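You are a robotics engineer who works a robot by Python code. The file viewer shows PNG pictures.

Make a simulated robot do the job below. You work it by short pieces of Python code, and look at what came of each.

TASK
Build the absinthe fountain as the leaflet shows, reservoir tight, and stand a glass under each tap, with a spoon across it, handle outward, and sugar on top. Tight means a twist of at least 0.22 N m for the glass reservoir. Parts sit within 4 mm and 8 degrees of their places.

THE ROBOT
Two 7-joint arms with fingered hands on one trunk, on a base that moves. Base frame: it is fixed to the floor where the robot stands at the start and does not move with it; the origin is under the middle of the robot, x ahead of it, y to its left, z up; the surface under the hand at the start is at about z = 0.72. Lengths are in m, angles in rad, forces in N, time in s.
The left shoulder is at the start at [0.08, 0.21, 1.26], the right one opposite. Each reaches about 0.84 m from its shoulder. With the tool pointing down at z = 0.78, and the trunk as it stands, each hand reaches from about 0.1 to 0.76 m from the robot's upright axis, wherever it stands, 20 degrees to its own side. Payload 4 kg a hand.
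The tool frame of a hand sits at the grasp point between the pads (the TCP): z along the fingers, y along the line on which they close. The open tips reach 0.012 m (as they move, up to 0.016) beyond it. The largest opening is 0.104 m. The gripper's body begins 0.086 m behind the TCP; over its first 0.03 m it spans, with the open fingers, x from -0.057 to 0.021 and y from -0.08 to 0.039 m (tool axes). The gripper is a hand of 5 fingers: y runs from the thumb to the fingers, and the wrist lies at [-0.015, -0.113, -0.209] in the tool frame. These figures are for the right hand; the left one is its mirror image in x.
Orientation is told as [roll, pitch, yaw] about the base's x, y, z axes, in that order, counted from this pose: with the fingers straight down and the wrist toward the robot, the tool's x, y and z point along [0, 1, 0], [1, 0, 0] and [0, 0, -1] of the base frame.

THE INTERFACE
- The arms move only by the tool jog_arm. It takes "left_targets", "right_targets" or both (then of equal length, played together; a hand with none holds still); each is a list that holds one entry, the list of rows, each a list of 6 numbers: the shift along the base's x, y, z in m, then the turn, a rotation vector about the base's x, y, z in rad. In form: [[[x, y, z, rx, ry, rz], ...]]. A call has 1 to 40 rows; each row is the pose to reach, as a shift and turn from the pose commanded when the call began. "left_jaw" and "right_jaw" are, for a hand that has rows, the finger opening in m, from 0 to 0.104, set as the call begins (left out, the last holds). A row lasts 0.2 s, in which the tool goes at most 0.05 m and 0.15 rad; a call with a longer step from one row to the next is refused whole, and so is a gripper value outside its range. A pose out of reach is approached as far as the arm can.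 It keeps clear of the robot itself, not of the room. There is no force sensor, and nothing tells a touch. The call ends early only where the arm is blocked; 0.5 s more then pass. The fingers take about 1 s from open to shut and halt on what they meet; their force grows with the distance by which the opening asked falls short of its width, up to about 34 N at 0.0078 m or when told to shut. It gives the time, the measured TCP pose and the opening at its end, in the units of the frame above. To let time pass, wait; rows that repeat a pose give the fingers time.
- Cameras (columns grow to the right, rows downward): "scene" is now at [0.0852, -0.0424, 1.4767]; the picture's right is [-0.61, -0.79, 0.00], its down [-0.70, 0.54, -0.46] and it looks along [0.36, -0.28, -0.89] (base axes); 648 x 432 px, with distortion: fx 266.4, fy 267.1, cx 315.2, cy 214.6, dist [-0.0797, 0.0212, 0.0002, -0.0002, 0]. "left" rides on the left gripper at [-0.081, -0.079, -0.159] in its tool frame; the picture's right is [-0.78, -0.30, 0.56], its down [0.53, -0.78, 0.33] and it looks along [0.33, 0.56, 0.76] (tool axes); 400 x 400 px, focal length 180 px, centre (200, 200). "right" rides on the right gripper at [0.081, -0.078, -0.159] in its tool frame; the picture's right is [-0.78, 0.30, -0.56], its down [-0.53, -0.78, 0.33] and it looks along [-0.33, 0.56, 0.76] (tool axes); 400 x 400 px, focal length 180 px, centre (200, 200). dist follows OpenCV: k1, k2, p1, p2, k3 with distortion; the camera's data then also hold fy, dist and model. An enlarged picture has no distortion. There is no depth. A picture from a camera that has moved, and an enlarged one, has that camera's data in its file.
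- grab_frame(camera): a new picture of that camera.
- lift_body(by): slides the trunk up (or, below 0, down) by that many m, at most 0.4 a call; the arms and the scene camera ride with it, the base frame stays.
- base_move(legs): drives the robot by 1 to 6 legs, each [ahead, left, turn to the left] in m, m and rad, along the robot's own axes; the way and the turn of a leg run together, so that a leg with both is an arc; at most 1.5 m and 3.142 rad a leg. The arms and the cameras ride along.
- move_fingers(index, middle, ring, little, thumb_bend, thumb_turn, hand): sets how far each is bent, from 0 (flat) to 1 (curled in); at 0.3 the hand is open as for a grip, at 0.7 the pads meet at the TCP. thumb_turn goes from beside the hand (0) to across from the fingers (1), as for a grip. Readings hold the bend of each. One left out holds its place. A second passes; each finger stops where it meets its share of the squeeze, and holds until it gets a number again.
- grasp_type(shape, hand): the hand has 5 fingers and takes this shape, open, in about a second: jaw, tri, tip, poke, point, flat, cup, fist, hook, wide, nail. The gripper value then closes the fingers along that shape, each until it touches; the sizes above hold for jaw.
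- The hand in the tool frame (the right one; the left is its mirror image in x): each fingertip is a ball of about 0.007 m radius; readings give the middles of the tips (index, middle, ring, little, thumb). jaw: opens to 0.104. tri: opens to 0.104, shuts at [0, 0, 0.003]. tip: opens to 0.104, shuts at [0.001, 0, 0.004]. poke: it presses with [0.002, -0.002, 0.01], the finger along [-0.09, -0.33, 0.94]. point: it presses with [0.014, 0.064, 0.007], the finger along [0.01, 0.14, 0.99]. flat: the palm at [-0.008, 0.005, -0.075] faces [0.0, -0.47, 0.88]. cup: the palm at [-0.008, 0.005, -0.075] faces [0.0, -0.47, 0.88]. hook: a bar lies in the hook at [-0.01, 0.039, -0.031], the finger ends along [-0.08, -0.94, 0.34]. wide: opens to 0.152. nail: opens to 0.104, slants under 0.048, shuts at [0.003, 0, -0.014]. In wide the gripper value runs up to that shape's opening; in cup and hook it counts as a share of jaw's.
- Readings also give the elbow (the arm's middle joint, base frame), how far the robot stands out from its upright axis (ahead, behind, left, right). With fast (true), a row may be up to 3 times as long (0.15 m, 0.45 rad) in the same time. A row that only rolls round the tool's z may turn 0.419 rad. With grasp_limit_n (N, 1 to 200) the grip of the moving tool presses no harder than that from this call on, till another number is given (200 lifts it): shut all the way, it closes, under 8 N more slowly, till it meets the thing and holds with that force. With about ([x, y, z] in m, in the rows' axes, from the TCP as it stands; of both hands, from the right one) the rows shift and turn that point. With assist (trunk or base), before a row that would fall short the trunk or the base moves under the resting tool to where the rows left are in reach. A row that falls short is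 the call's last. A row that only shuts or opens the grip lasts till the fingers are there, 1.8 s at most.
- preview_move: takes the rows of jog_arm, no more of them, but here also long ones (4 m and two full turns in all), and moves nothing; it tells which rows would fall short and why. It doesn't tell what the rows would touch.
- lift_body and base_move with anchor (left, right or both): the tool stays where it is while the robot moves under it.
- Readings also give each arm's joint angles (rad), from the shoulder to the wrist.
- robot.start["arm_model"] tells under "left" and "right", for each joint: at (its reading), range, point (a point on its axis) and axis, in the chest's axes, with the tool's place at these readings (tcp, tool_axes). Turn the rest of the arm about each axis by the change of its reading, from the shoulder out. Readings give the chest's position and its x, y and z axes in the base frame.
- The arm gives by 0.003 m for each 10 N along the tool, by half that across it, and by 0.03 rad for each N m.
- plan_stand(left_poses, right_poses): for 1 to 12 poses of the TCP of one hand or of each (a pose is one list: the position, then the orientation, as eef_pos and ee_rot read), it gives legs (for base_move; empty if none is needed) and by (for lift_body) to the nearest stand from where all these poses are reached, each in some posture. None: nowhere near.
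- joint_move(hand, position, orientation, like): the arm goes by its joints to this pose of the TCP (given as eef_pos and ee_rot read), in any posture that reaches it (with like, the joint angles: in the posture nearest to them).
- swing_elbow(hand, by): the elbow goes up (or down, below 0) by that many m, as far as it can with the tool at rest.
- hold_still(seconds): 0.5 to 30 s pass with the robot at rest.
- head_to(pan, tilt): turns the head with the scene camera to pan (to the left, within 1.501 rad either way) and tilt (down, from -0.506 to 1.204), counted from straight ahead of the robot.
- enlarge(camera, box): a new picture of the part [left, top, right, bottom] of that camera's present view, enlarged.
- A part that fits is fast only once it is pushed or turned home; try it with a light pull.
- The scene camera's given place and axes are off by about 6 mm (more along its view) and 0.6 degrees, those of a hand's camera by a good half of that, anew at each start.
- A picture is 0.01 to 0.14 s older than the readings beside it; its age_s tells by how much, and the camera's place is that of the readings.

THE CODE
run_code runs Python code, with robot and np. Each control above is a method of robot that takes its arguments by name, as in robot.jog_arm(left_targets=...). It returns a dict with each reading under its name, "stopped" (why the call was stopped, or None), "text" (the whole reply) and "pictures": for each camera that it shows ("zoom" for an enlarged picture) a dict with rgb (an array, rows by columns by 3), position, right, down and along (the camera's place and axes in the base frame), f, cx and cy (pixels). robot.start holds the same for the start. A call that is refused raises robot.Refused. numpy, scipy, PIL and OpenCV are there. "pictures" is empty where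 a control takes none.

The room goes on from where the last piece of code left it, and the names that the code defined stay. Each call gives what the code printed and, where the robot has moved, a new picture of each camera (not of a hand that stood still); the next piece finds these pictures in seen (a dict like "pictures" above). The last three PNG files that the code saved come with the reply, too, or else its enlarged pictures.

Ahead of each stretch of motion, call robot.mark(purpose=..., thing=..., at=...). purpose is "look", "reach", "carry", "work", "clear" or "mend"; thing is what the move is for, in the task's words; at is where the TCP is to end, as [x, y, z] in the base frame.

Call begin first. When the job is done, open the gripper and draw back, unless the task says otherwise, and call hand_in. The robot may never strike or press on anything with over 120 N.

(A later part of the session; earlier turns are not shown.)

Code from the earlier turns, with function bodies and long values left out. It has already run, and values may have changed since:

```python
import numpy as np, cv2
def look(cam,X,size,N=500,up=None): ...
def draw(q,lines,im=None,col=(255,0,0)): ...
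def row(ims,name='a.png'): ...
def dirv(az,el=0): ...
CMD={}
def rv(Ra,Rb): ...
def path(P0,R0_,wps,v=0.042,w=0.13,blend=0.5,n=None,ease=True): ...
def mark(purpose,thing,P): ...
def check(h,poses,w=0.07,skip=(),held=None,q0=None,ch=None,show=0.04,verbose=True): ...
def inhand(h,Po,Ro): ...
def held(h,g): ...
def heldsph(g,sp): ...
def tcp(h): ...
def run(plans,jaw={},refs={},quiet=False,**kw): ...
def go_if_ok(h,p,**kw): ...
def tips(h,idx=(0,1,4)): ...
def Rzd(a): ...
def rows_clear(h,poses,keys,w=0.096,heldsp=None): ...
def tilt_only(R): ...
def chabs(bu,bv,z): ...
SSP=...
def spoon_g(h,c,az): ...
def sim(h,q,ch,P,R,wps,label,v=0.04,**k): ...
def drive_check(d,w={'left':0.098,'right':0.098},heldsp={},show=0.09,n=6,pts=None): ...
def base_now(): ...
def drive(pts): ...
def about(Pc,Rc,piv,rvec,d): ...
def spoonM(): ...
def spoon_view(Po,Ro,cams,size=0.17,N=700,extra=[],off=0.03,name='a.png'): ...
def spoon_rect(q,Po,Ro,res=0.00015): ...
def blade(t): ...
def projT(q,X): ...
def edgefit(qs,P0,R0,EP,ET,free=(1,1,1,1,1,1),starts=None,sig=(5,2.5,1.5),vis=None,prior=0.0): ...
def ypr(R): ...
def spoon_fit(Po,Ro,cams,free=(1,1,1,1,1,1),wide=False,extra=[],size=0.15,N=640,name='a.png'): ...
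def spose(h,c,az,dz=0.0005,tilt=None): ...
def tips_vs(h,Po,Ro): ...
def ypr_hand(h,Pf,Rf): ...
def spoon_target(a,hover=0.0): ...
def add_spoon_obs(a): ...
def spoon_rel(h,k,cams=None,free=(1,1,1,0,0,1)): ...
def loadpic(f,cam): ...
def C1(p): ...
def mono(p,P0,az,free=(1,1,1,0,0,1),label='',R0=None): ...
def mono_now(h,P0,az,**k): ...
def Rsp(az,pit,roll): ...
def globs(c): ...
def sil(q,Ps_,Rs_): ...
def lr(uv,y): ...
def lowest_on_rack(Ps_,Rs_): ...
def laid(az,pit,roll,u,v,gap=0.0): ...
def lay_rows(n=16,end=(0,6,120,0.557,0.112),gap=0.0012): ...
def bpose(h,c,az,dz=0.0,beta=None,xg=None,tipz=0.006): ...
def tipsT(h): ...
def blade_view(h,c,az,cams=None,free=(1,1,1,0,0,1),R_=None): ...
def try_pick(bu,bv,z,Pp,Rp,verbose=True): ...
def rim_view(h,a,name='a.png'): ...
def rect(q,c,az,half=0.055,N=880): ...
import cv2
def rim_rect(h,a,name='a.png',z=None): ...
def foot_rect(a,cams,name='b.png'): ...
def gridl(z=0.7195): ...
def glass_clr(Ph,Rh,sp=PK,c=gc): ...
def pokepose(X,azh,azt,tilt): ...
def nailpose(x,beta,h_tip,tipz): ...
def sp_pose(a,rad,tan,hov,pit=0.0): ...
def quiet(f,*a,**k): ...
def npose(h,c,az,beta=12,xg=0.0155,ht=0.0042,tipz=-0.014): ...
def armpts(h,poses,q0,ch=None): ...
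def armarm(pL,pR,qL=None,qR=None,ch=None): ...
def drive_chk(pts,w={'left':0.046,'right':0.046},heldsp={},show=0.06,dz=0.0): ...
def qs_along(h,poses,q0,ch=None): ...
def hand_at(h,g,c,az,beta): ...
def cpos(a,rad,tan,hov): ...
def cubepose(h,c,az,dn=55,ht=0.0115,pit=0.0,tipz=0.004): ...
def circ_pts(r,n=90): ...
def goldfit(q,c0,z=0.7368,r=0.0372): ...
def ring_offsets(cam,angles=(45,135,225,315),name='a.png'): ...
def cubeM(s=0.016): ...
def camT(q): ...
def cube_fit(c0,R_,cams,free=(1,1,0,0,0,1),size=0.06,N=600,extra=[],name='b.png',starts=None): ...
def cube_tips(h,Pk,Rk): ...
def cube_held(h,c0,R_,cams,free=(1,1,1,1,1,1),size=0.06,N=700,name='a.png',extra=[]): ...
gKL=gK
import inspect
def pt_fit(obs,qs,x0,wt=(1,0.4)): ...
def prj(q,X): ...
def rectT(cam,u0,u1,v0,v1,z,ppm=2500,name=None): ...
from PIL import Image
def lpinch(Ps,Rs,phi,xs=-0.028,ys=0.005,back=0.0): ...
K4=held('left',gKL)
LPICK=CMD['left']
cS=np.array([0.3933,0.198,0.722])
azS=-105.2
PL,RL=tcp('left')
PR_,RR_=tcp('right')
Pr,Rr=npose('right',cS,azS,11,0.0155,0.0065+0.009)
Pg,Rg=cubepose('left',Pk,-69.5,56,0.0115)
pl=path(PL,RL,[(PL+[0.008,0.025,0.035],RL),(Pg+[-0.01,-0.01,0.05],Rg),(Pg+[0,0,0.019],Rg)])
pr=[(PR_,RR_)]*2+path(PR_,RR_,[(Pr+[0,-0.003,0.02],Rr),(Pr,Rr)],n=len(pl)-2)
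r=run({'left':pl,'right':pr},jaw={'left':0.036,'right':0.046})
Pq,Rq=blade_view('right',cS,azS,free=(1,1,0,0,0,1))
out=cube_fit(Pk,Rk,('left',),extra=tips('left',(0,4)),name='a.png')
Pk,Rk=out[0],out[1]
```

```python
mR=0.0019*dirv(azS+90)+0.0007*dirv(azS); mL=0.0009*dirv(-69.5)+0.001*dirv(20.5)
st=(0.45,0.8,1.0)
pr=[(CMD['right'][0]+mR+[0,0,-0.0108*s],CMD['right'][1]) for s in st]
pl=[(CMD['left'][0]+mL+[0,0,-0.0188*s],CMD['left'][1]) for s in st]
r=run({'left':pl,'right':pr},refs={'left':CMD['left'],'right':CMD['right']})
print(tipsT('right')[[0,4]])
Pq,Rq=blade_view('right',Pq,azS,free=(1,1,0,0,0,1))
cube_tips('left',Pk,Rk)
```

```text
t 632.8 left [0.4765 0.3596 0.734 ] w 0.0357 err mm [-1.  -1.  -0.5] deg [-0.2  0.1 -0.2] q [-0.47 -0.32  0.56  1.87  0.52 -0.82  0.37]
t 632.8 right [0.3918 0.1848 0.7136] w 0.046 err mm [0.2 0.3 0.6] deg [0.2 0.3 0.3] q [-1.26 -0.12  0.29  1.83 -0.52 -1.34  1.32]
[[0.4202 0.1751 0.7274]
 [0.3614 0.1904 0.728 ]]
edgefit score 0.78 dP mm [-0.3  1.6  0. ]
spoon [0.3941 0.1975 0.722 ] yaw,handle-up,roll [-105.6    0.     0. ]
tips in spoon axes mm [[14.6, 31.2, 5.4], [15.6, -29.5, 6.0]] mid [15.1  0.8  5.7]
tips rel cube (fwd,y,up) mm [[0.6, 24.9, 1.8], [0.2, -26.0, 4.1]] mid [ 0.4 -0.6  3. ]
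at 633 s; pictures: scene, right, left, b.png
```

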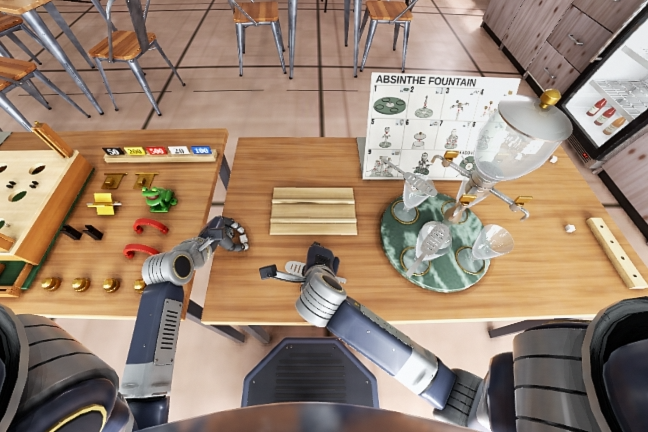

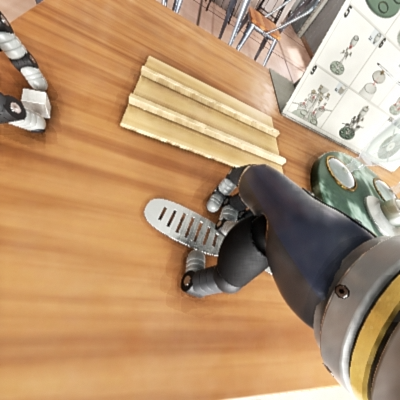

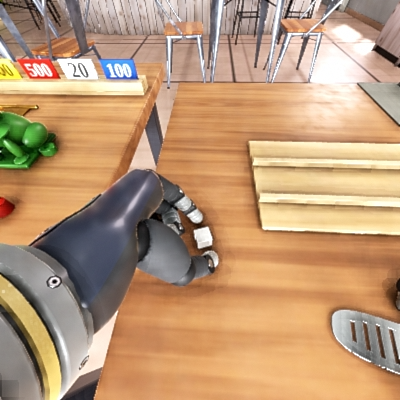

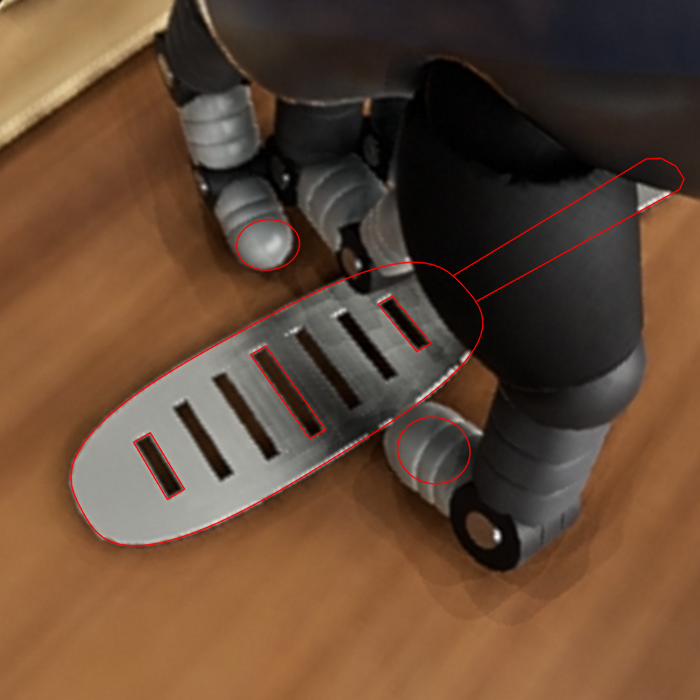

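```python
r=run({'left':[CMD['left']],'right':[CMD['right']]},jaw={'left':0.0,'right':0.0},refs={'left':CMD['left'],'right':CMD['right']},grasp_limit_n=5)
print(np.array(r['right_fingertips'])[[0,4]],np.array(r['left_fingertips'])[[0,4]])
Pq,Rq=blade_view('right',Pq,azS,free=(1,1,0,0,0,1))
```

```text
t 635.2 left [0.4764 0.3595 0.7344] w 0.0083 err mm [-1.1 -1.  -0.1] deg [-0.2  0.1 -0.1] q [-0.47 -0.32  0.56  1.87  0.52 -0.82  0.37]
t 635.2 right [0.3919 0.1849 0.7131] w 0.0291 err mm [0.3 0.5 0.1] deg [0.2 0.3 0.3] q [-1.26 -0.12  0.29  1.83 -0.52 -1.34  1.32]
[[ 0.0022  0.0206 -0.0135]
 [ 0.0023 -0.0241 -0.0151]] [[-0.0014  0.0106  0.0046]
 [-0.0003 -0.0163  0.0033]]
edgefit score 0.80 dP mm [2.1 0.4 0. ]
spoon [0.3961 0.1979 0.722 ] yaw,handle-up,roll [-105.1    0.     0. ]
tips in spoon axes mm [[13.9, 20.0, 4.6], [14.4, -24.7, 6.5]] mid [14.2 -2.3  5.6]
at 635 s; pictures: scene, right, left, b.png
```

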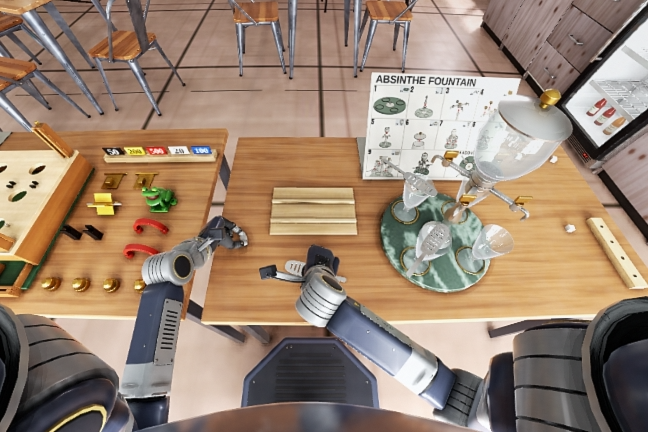

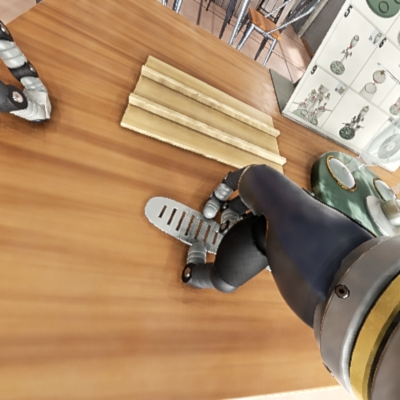

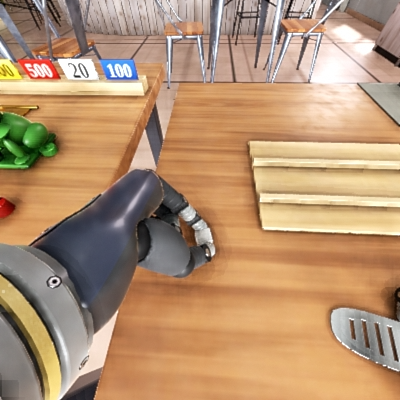

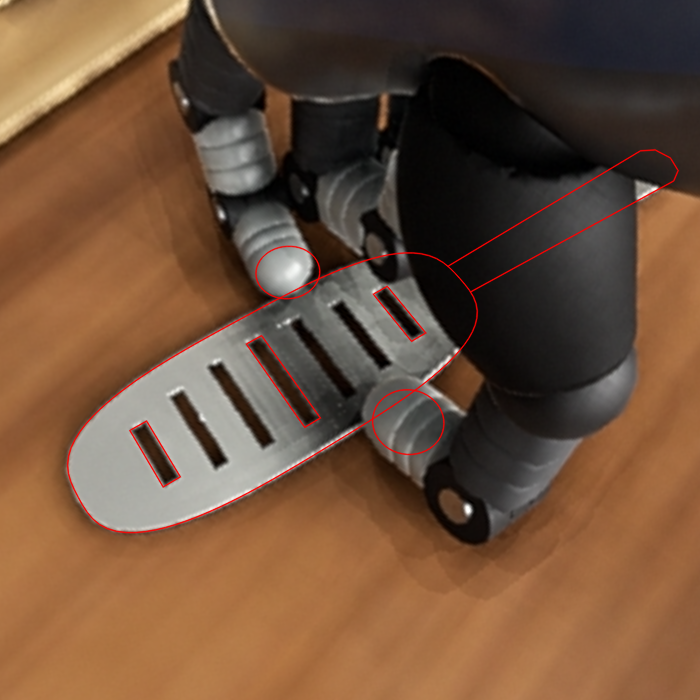

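```python
Pc,Rc=CMD['right']; Pcl,Rcl=CMD['left']
zs=(0.006,0.014,0.022,0.030,0.038,0.046)
pr=[(Pc+[0,0,z],Rc) for z in zs]
pl=[(Pcl+[0,0.002,z],Rcl) for z in (0.008,0.03,0.06,0.09,0.108,0.113)]
mark('carry','spoon',pr[-1][0])
r=run({'left':pl,'right':pr},refs={'left':CMD['left'],'right':CMD['right']})
print(np.array(r['right_fingertips'])[[0,4]],np.array(r['left_fingertips'])[[0,4]])
Pq,Rq=blade_view('right',Pq+[-0.001,0,0.047],azS,cams=('right','scene'),free=(1,1,1,1,1,1))
```

```text
t 636.8 left [0.4777 0.3622 0.8489] w 0.0083 err mm [ 0.2 -0.3  1.4] deg [-0.2  0.1 -0. ] q [-0.43 -0.12  0.67  2.16  0.45 -1.3   0.42]
t 636.8 right [0.3926 0.1855 0.759 ] w 0.0291 err mm [1. 1. 0.] deg [0.2 0.3 0.3] q [-1.24 -0.07  0.29  1.95 -0.52 -1.48  1.22]
[[ 0.0022  0.0206 -0.0135]
 [ 0.0022 -0.0247 -0.0136]] [[-0.0014  0.0106  0.0046]
 [-0.0003 -0.0163  0.0033]]
edgefit score 0.42 dP mm [ 3.3 -0.7 -6.6]
spoon [0.3985 0.1972 0.7624] yaw,handle-up,roll [-105.8    2.6    5.9]
tips in spoon axes mm [[13.4, 19.1, 7.6], [14.2, -25.9, 12.5]] mid [13.8 -3.4 10.1]
at 637 s; pictures: scene, right, left, b.png
```

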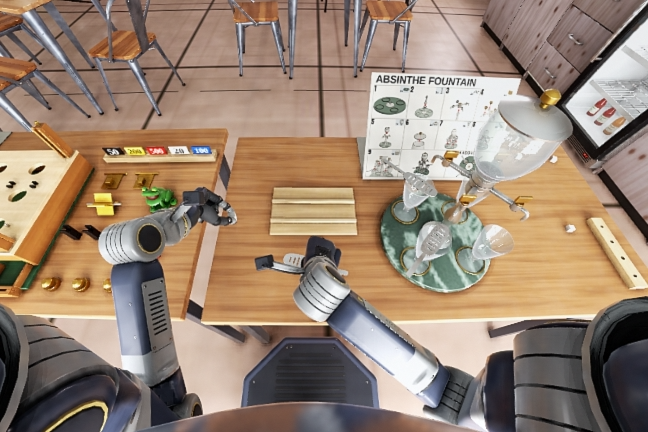

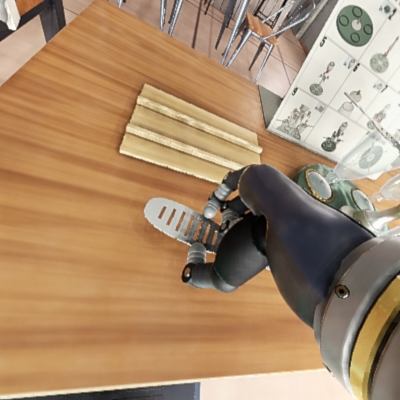

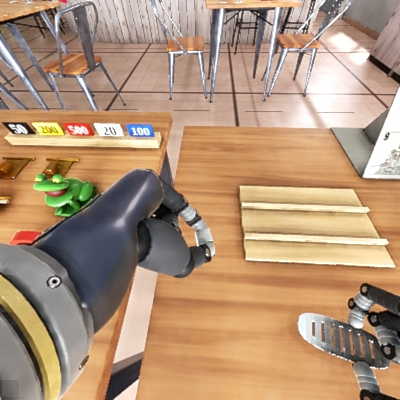

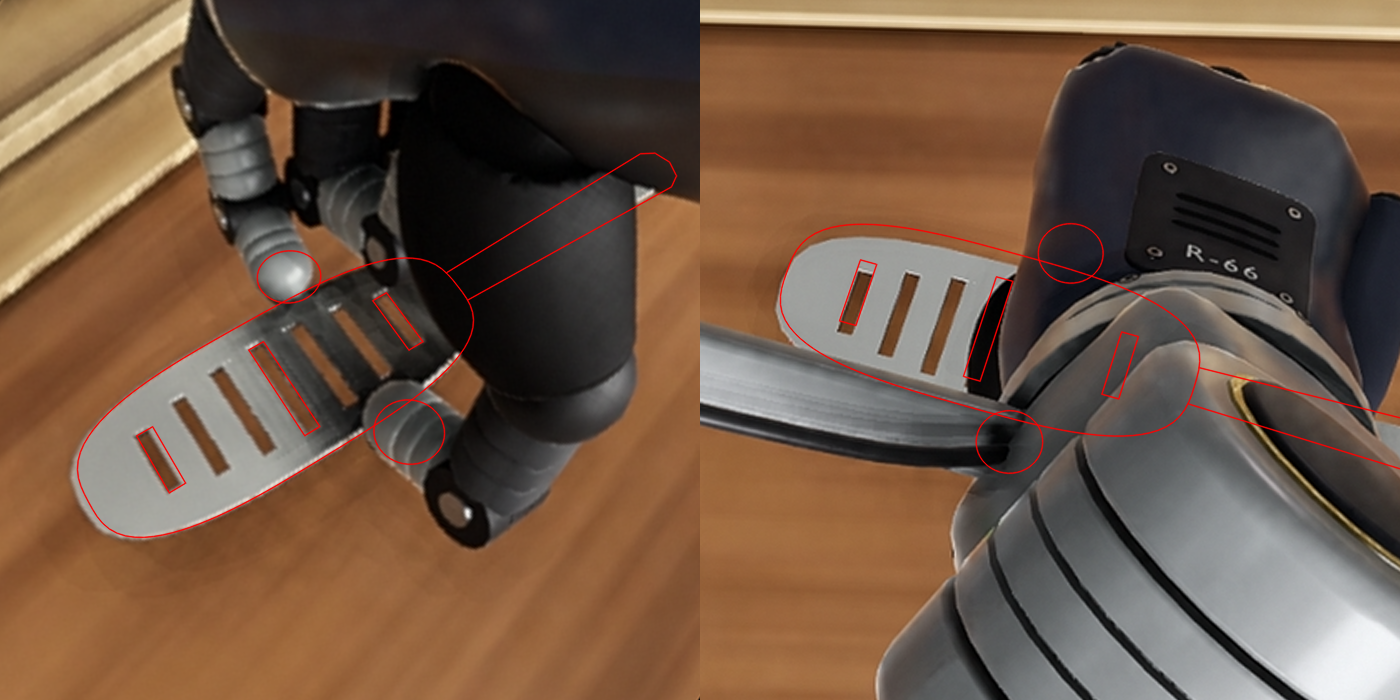

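```python
P0_=np.array([0.3965,0.1985,0.768])
Pa,Ra=blade_view('right',P0_,azS,cams=('right','left','scene'),free=(1,1,1,1,1,1))
Pb,Rb=blade_view('right',P0_,azS,cams=('right','left'),free=(1,1,1,1,1,1))
Pc_,Rc_=blade_view('right',P0_,azS,cams=('right',),free=(1,1,0,1,1,1))
Pk0,Rk0=held('left',gKL)
out=cube_held('left',Pk0,Rk0,('left','right'))
print(out[:2] if out is not None else None)
```

```text
edgefit score 0.51 dP mm [-0.8  0.4  1.2]
spoon [0.3957 0.1989 0.7692] yaw,handle-up,roll [-104.9    0.5   -0.9]
tips in spoon axes mm [[14.3, 21.1, 3.6], [14.4, -24.2, 3.2]] mid [14.3 -1.5  3.4]
edgefit score 0.70 dP mm [-0.8  0.4  1.1]
spoon [0.3957 0.1989 0.7691] yaw,handle-up,roll [-104.9    0.4   -0.4]
tips in spoon axes mm [[14.2, 21.1, 3.5], [14.3, -24.2, 3.5]] mid [14.3 -1.5  3.5]
edgefit score 0.68 dP mm [-0.3  0.2  0. ]
spoon [0.3962 0.1987 0.768 ] yaw,handle-up,roll [-104.8    0.5    0.3]
tips in spoon axes mm [[14.3, 20.6, 4.3], [14.3, -24.7, 4.9]] mid [14.3 -2.   4.6]
edgefit score 0.54 dP mm [0.4 1.3 0.1]
cube [0.4762 0.3595 0.8421] [16.4 -7.2  0.9]
(array([0.4762, 0.3595, 0.8421]), array([[ 0.9517, -0.2805,  0.1251],
       [ 0.2801,  0.9597,  0.0212],
       [-0.126 ,  0.0149,  0.9919]]))
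at 637 s; pictures: b.png, a.png
```

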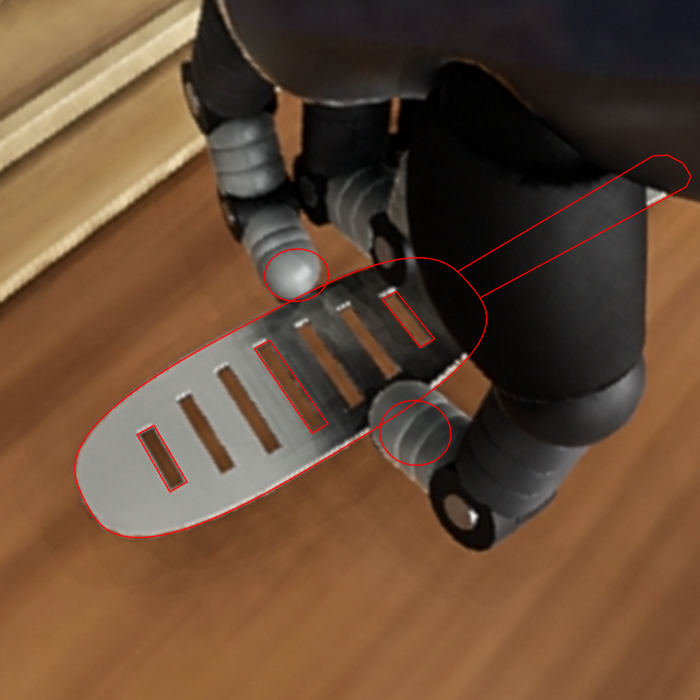

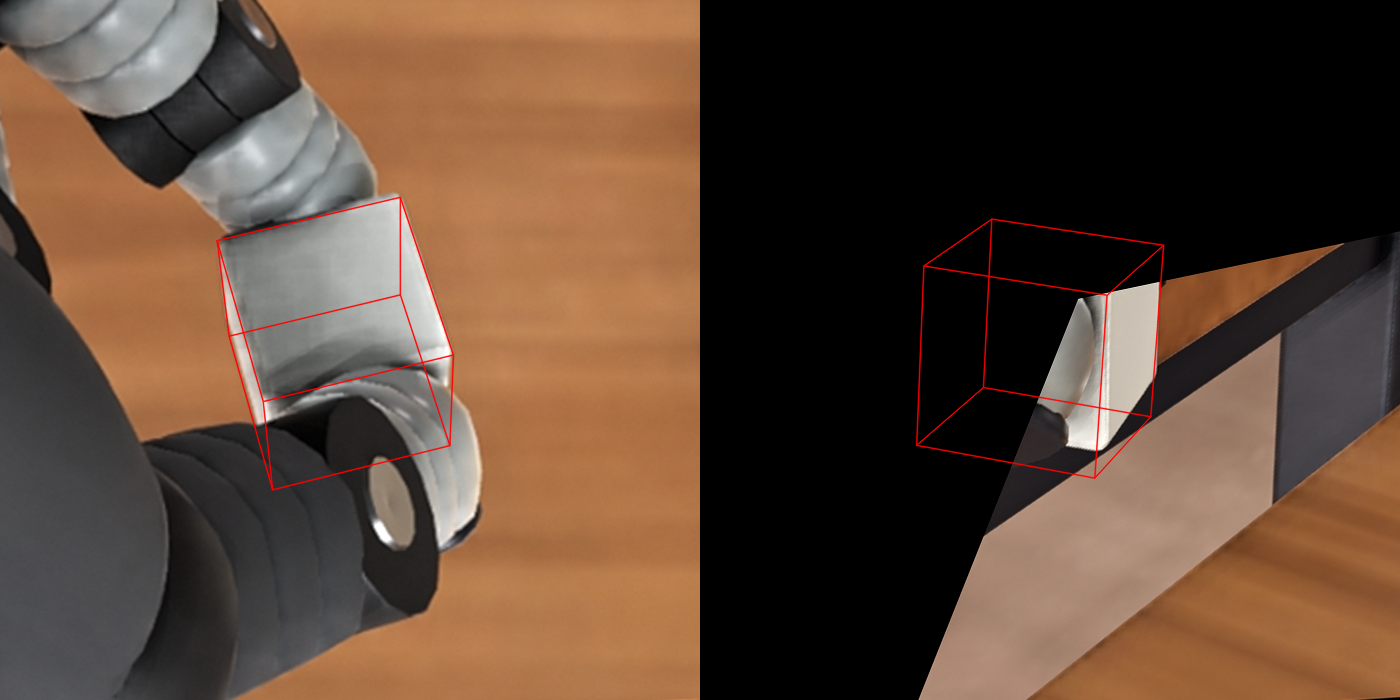

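```python
gS=inhand('right',(Pb+Pc_)/2,Rsp(-104.85,0.4,0))
out=cube_held('left',np.r_[Pk0[:2],0.842],Rzd(18),('left',),free=(1,1,0,0,0,1))
gKL=inhand('left',out[0],out[1]); print(gKL, gS)
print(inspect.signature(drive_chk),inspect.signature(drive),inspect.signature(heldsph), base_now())
```

```text
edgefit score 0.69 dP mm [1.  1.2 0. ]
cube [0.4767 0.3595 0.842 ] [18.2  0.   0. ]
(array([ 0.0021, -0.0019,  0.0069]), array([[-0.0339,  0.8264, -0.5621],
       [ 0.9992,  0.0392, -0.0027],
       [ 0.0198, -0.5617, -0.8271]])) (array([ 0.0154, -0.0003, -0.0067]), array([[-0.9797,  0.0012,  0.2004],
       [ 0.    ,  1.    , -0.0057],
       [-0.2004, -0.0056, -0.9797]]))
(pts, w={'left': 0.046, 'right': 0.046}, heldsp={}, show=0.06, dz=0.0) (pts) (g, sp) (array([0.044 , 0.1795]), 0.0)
at 637 s; pictures: a.png
```

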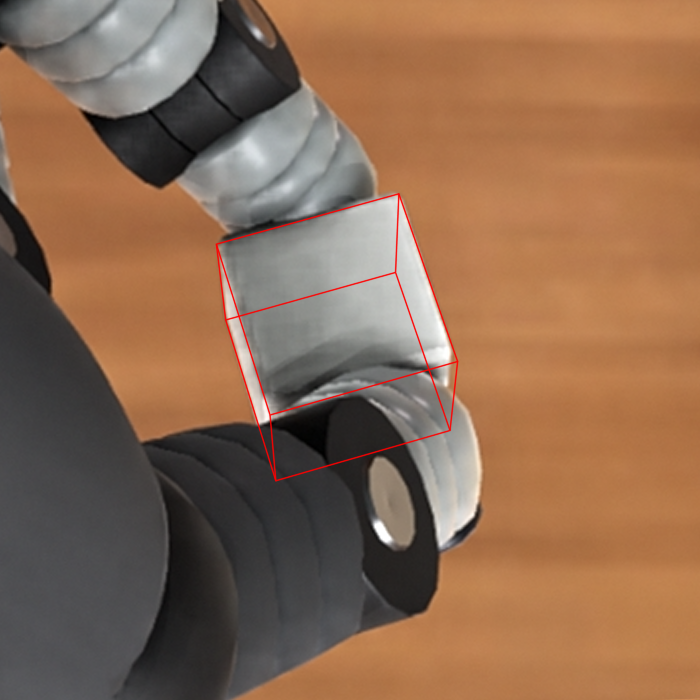

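```python
h='right'
Pt,Rt=hand_at(h,gS,(0.424,0.17,0.912),-105,11)
p=path(*tcp(h),[(Pt,Rt)],v=0.03)
check(h,p,0.03,held=heldsph(gS,SSP)); print(armarm([tcp('left')]*len(p),p))
mark('carry','spoon',cpos(225,0,0,0))
r=go_if_ok(h,p)
print(np.array(r['right_fingertips'])[[0,4]])
Pq,Rq=held(h,gS)
Pq,Rq=blade_view(h,Pq,0,R_=Rq,cams=(h,),free=(1,1,0,1,1,1))
drive_chk([(-0.075,0.10),(-0.075,-0.10)],w={'left':0.02,'right':0.03},heldsp={'right':heldsph(gS,SSP)})
```

```text
right 7 rows; ik err 0.000 max dq 0.11 marg 0.14 | end q=[-1.1   0.32  0.38  2.18 -0.56 -1.87  0.7 ] ep=0.000 er=0.00 marg=0.14 elbow=[0.15 0.04 0.86] wrist=[0.3  0.13 1.11]
   near: ['table/hand 34mm r0 s16']
[84, 73, 64, 62, 66, 73, 76]
t 638.5 right [0.4193 0.1541 0.9031] w 0.0291 err mm [-1.4 -2.5  0.6] deg [-0.3 -0.  -0.3] q [-1.16  0.32  0.43  2.19 -0.59 -1.87  0.69]
[[ 0.0022  0.0206 -0.0135]
 [ 0.0022 -0.0247 -0.0136]]
edgefit score 0.63 dP mm [-0.1  0.4  0. ]
spoon [0.4226 0.1679 0.9126] yaw,handle-up,roll [-104.9    1.6   -0.3]
tips in spoon axes mm [[14.8, 20.9, 3.9], [14.6, -24.4, 3.7]] mid [14.7 -1.7  3.8]
left []
right [('Sh135/hand', (28, [-0.08, 0.0])), ('Sh135/held', (39, [-0.08, -0.03])), ('Sb135/hand', (48, [-0.08, -0.03])), ('G135/hand', (55, [-0.08, -0.07])), ('Sb135/held', (55, [-0.08, -0.1]))]
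at 639 s; pictures: scene, right, b.png
```

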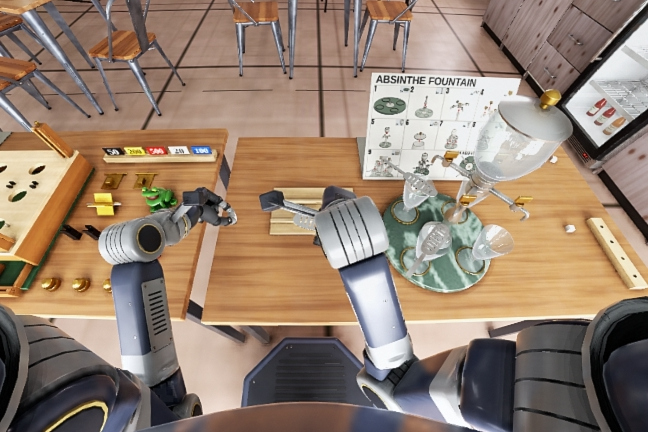

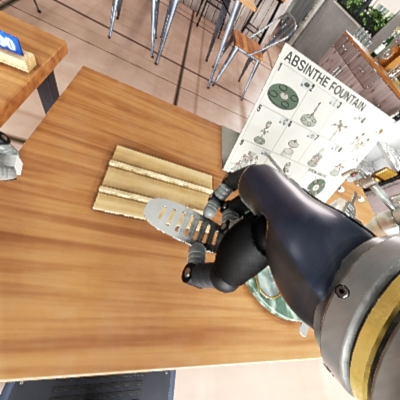

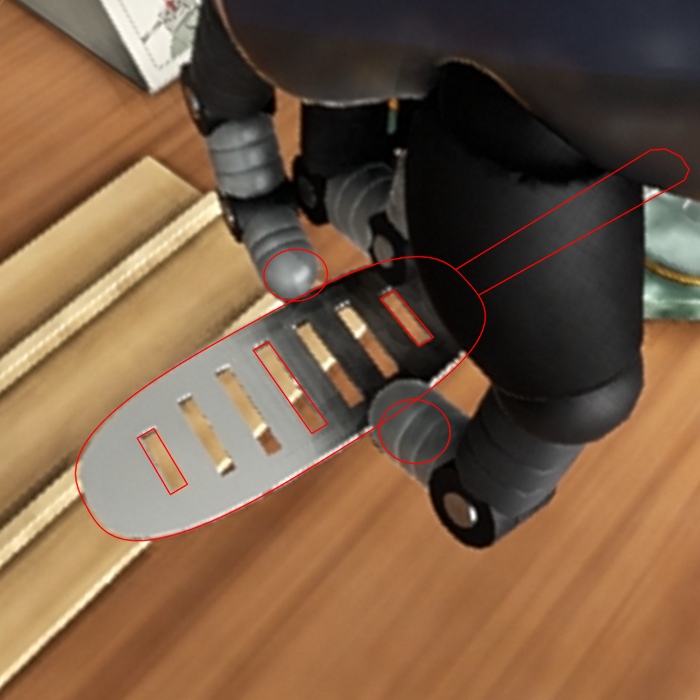

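```python
mark('carry','spoon',cpos(225,0,0,0))
r=drive([(-0.075,0.10),(-0.075,-0.10)])
print(np.array(r['right_fingertips'])[[0,4]],tcp('right')[0],tcp('left')[0])
Pq,Rq=held(h,gS)
Pq,Rq=blade_view(h,Pq,0,R_=Rq,cams=(h,),free=(1,1,0,1,1,1))
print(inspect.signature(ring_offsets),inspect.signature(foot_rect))
```

```text
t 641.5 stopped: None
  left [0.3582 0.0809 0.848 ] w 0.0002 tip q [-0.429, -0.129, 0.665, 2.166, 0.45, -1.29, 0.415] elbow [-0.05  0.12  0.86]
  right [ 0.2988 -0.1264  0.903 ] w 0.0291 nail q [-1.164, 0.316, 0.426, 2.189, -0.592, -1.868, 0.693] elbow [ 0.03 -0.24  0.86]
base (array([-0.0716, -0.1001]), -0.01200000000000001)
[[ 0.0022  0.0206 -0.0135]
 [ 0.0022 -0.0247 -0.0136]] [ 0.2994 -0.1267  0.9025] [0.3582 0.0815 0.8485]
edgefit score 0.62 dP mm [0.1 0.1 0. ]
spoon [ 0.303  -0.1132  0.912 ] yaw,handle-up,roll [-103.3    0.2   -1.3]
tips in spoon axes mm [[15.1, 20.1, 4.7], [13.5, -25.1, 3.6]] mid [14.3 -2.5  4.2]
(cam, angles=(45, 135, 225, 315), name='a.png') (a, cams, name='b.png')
at 642 s; pictures: scene, right, left, b.png
```

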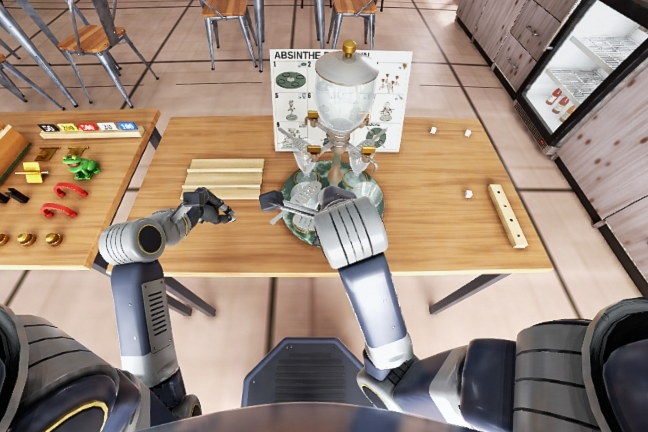

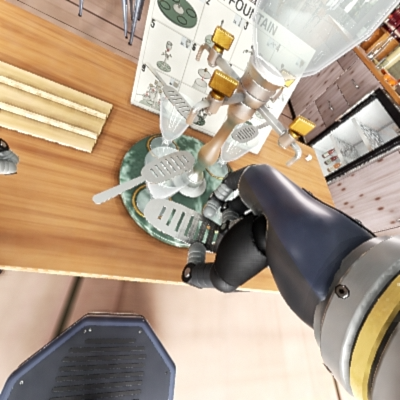

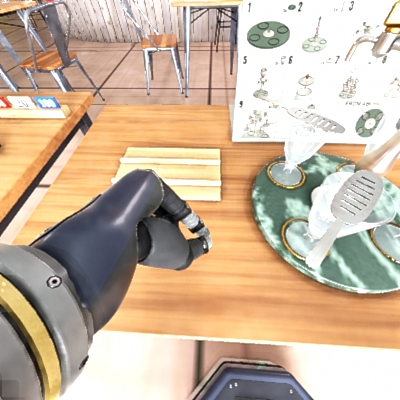

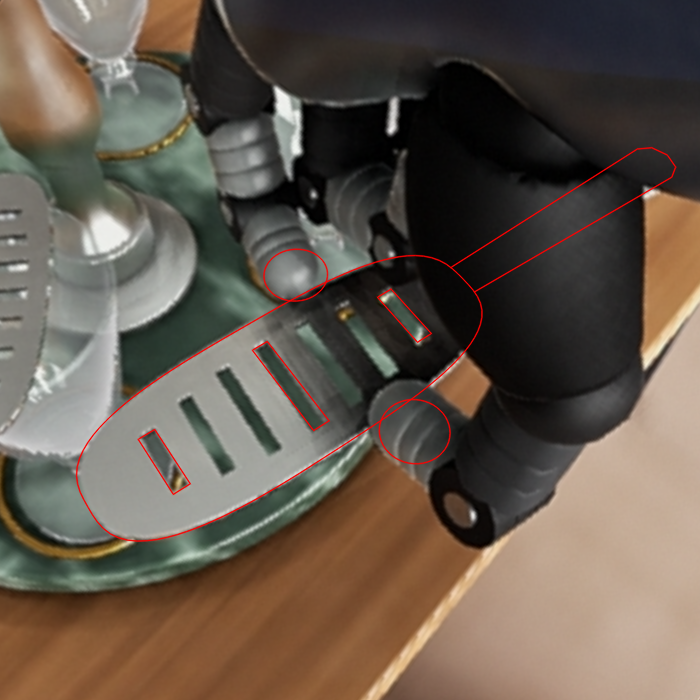

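```python
print(np.array(r['left_fingertips'])[[0,4]])
Pk0,Rk0=held('left',gKL)
qs=[look(c,Pk0,0.08,660) for c in ('left','scene','right')]
row([draw(q,tips('left',(0,4))) for q in qs],'a.png')
q=look('scene',np.array([0.42,0.22,0.72]),0.6,1200); row([draw(q,[])],'b.png')
```

```text
[[-0.0015  0.0031  0.0043]
 [ 0.0002 -0.0086  0.0026]]
at 642 s; pictures: a.png, b.png
```

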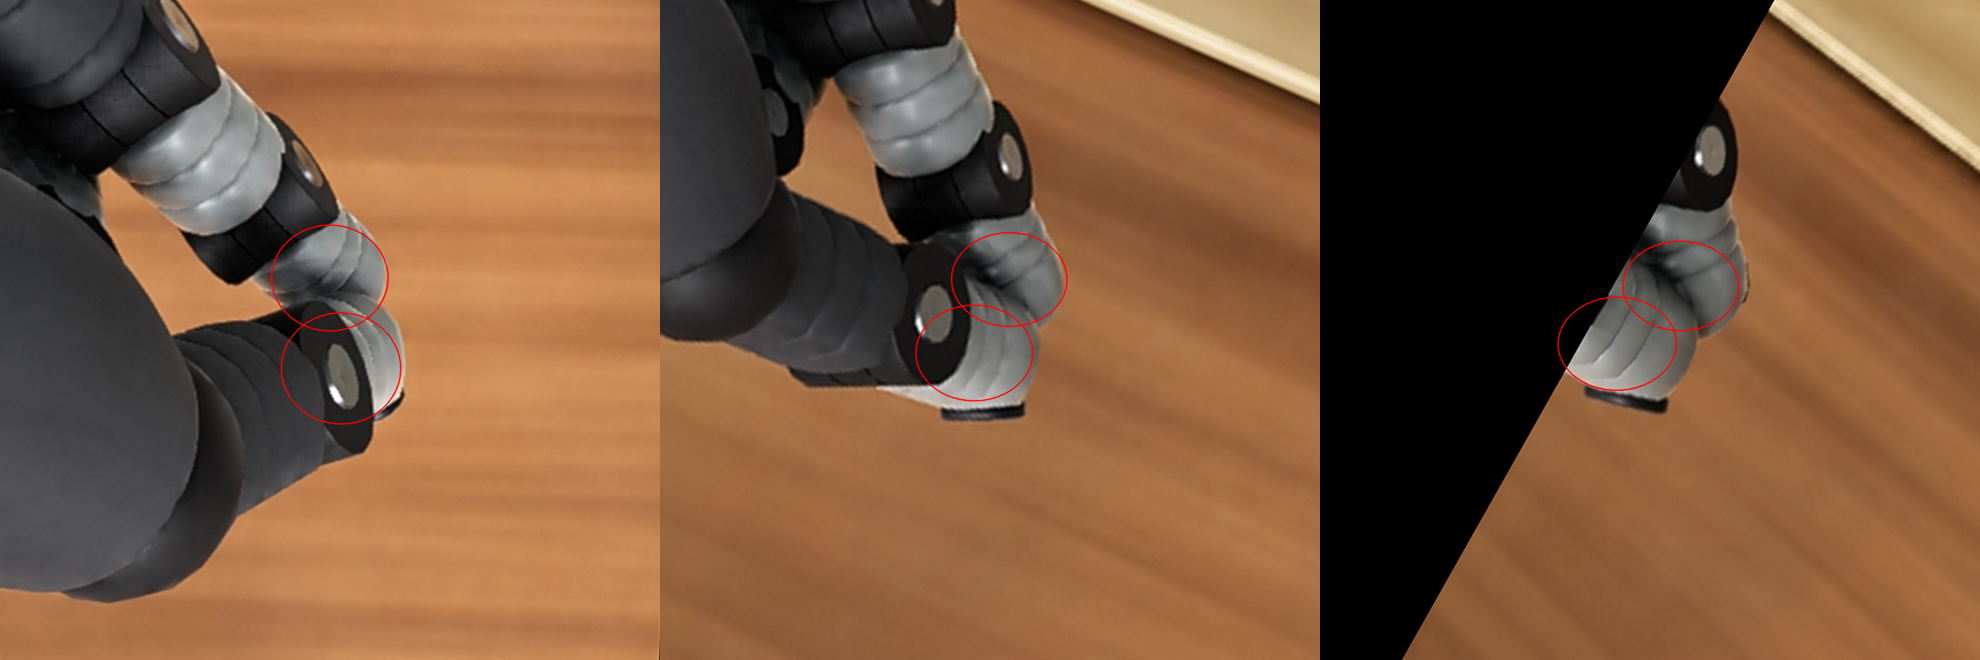

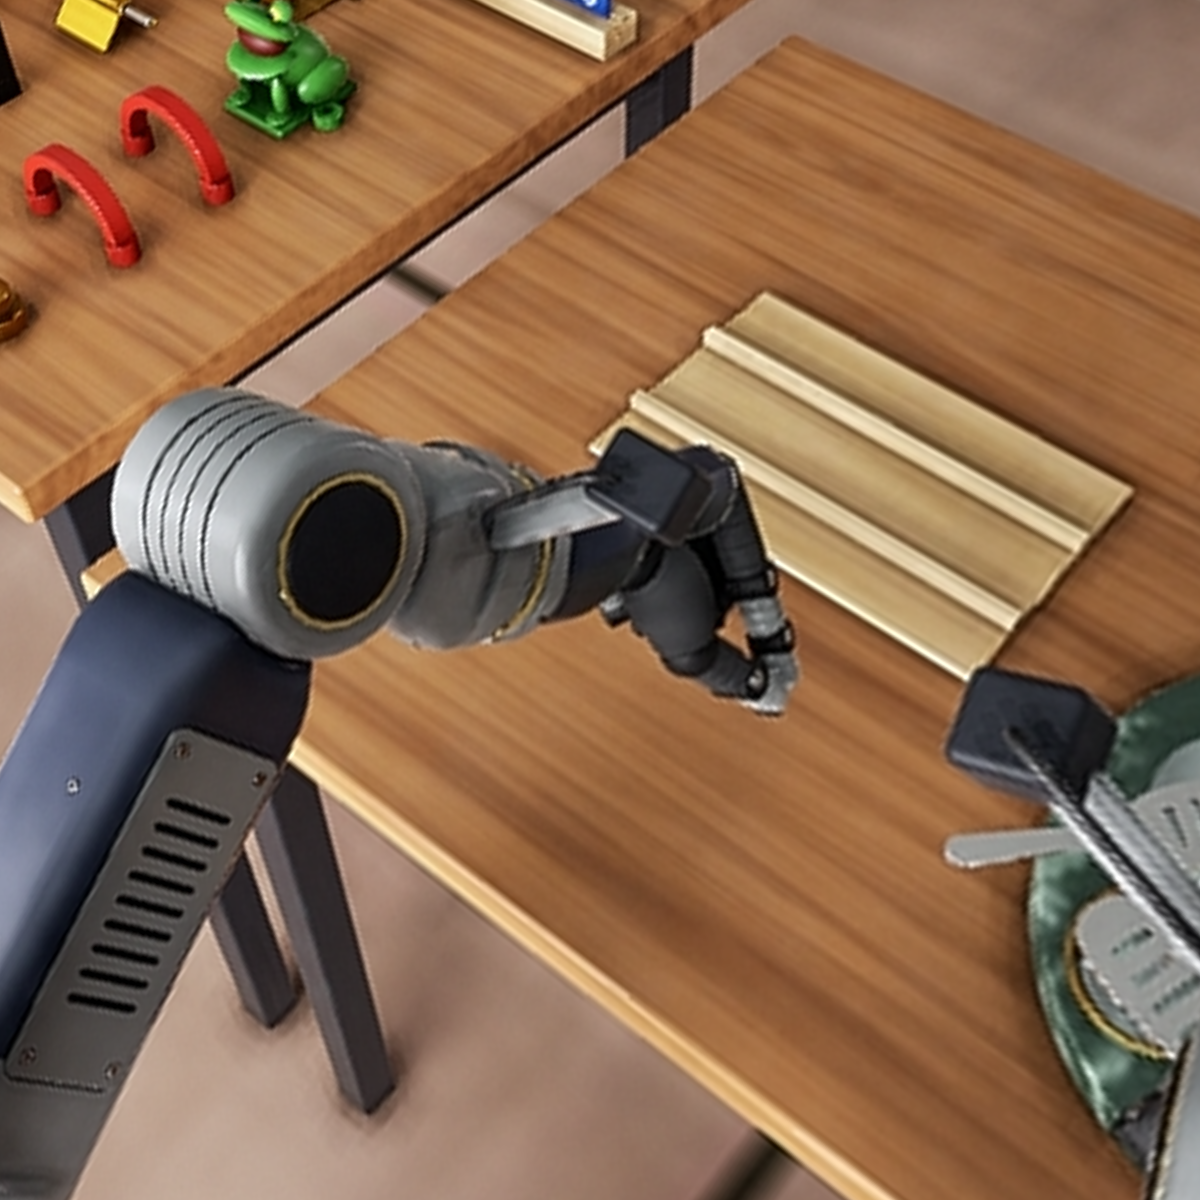

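```python
ims=[]
for c in ('scene','left','right'):
    p_=robot.grab_frame(camera=c)['pictures'][c]
    ims.append(p_)
z1=robot.enlarge(camera='scene',box=[60,90,330,300])['pictures']['zoom']['rgb']
z2=robot.enlarge(camera='scene',box=[60,250,400,432])['pictures']['zoom']['rgb']
Image.fromarray(z1).resize((z1.shape[1]*2,z1.shape[0]*2)).save('a.png')
Image.fromarray(z2).resize((z2.shape[1]*2,z2.shape[0]*2)).save('b.png')
Image.fromarray(np.hstack([cv2.resize(ims[1]['rgb'],(950,950),interpolation=cv2.INTER_CUBIC),cv2.resize(ims[2]['rgb'],(950,950),interpolation=cv2.INTER_CUBIC)])).save('c.png')
```

```text
at 642 s; pictures: a.png, b.png, c.png
```

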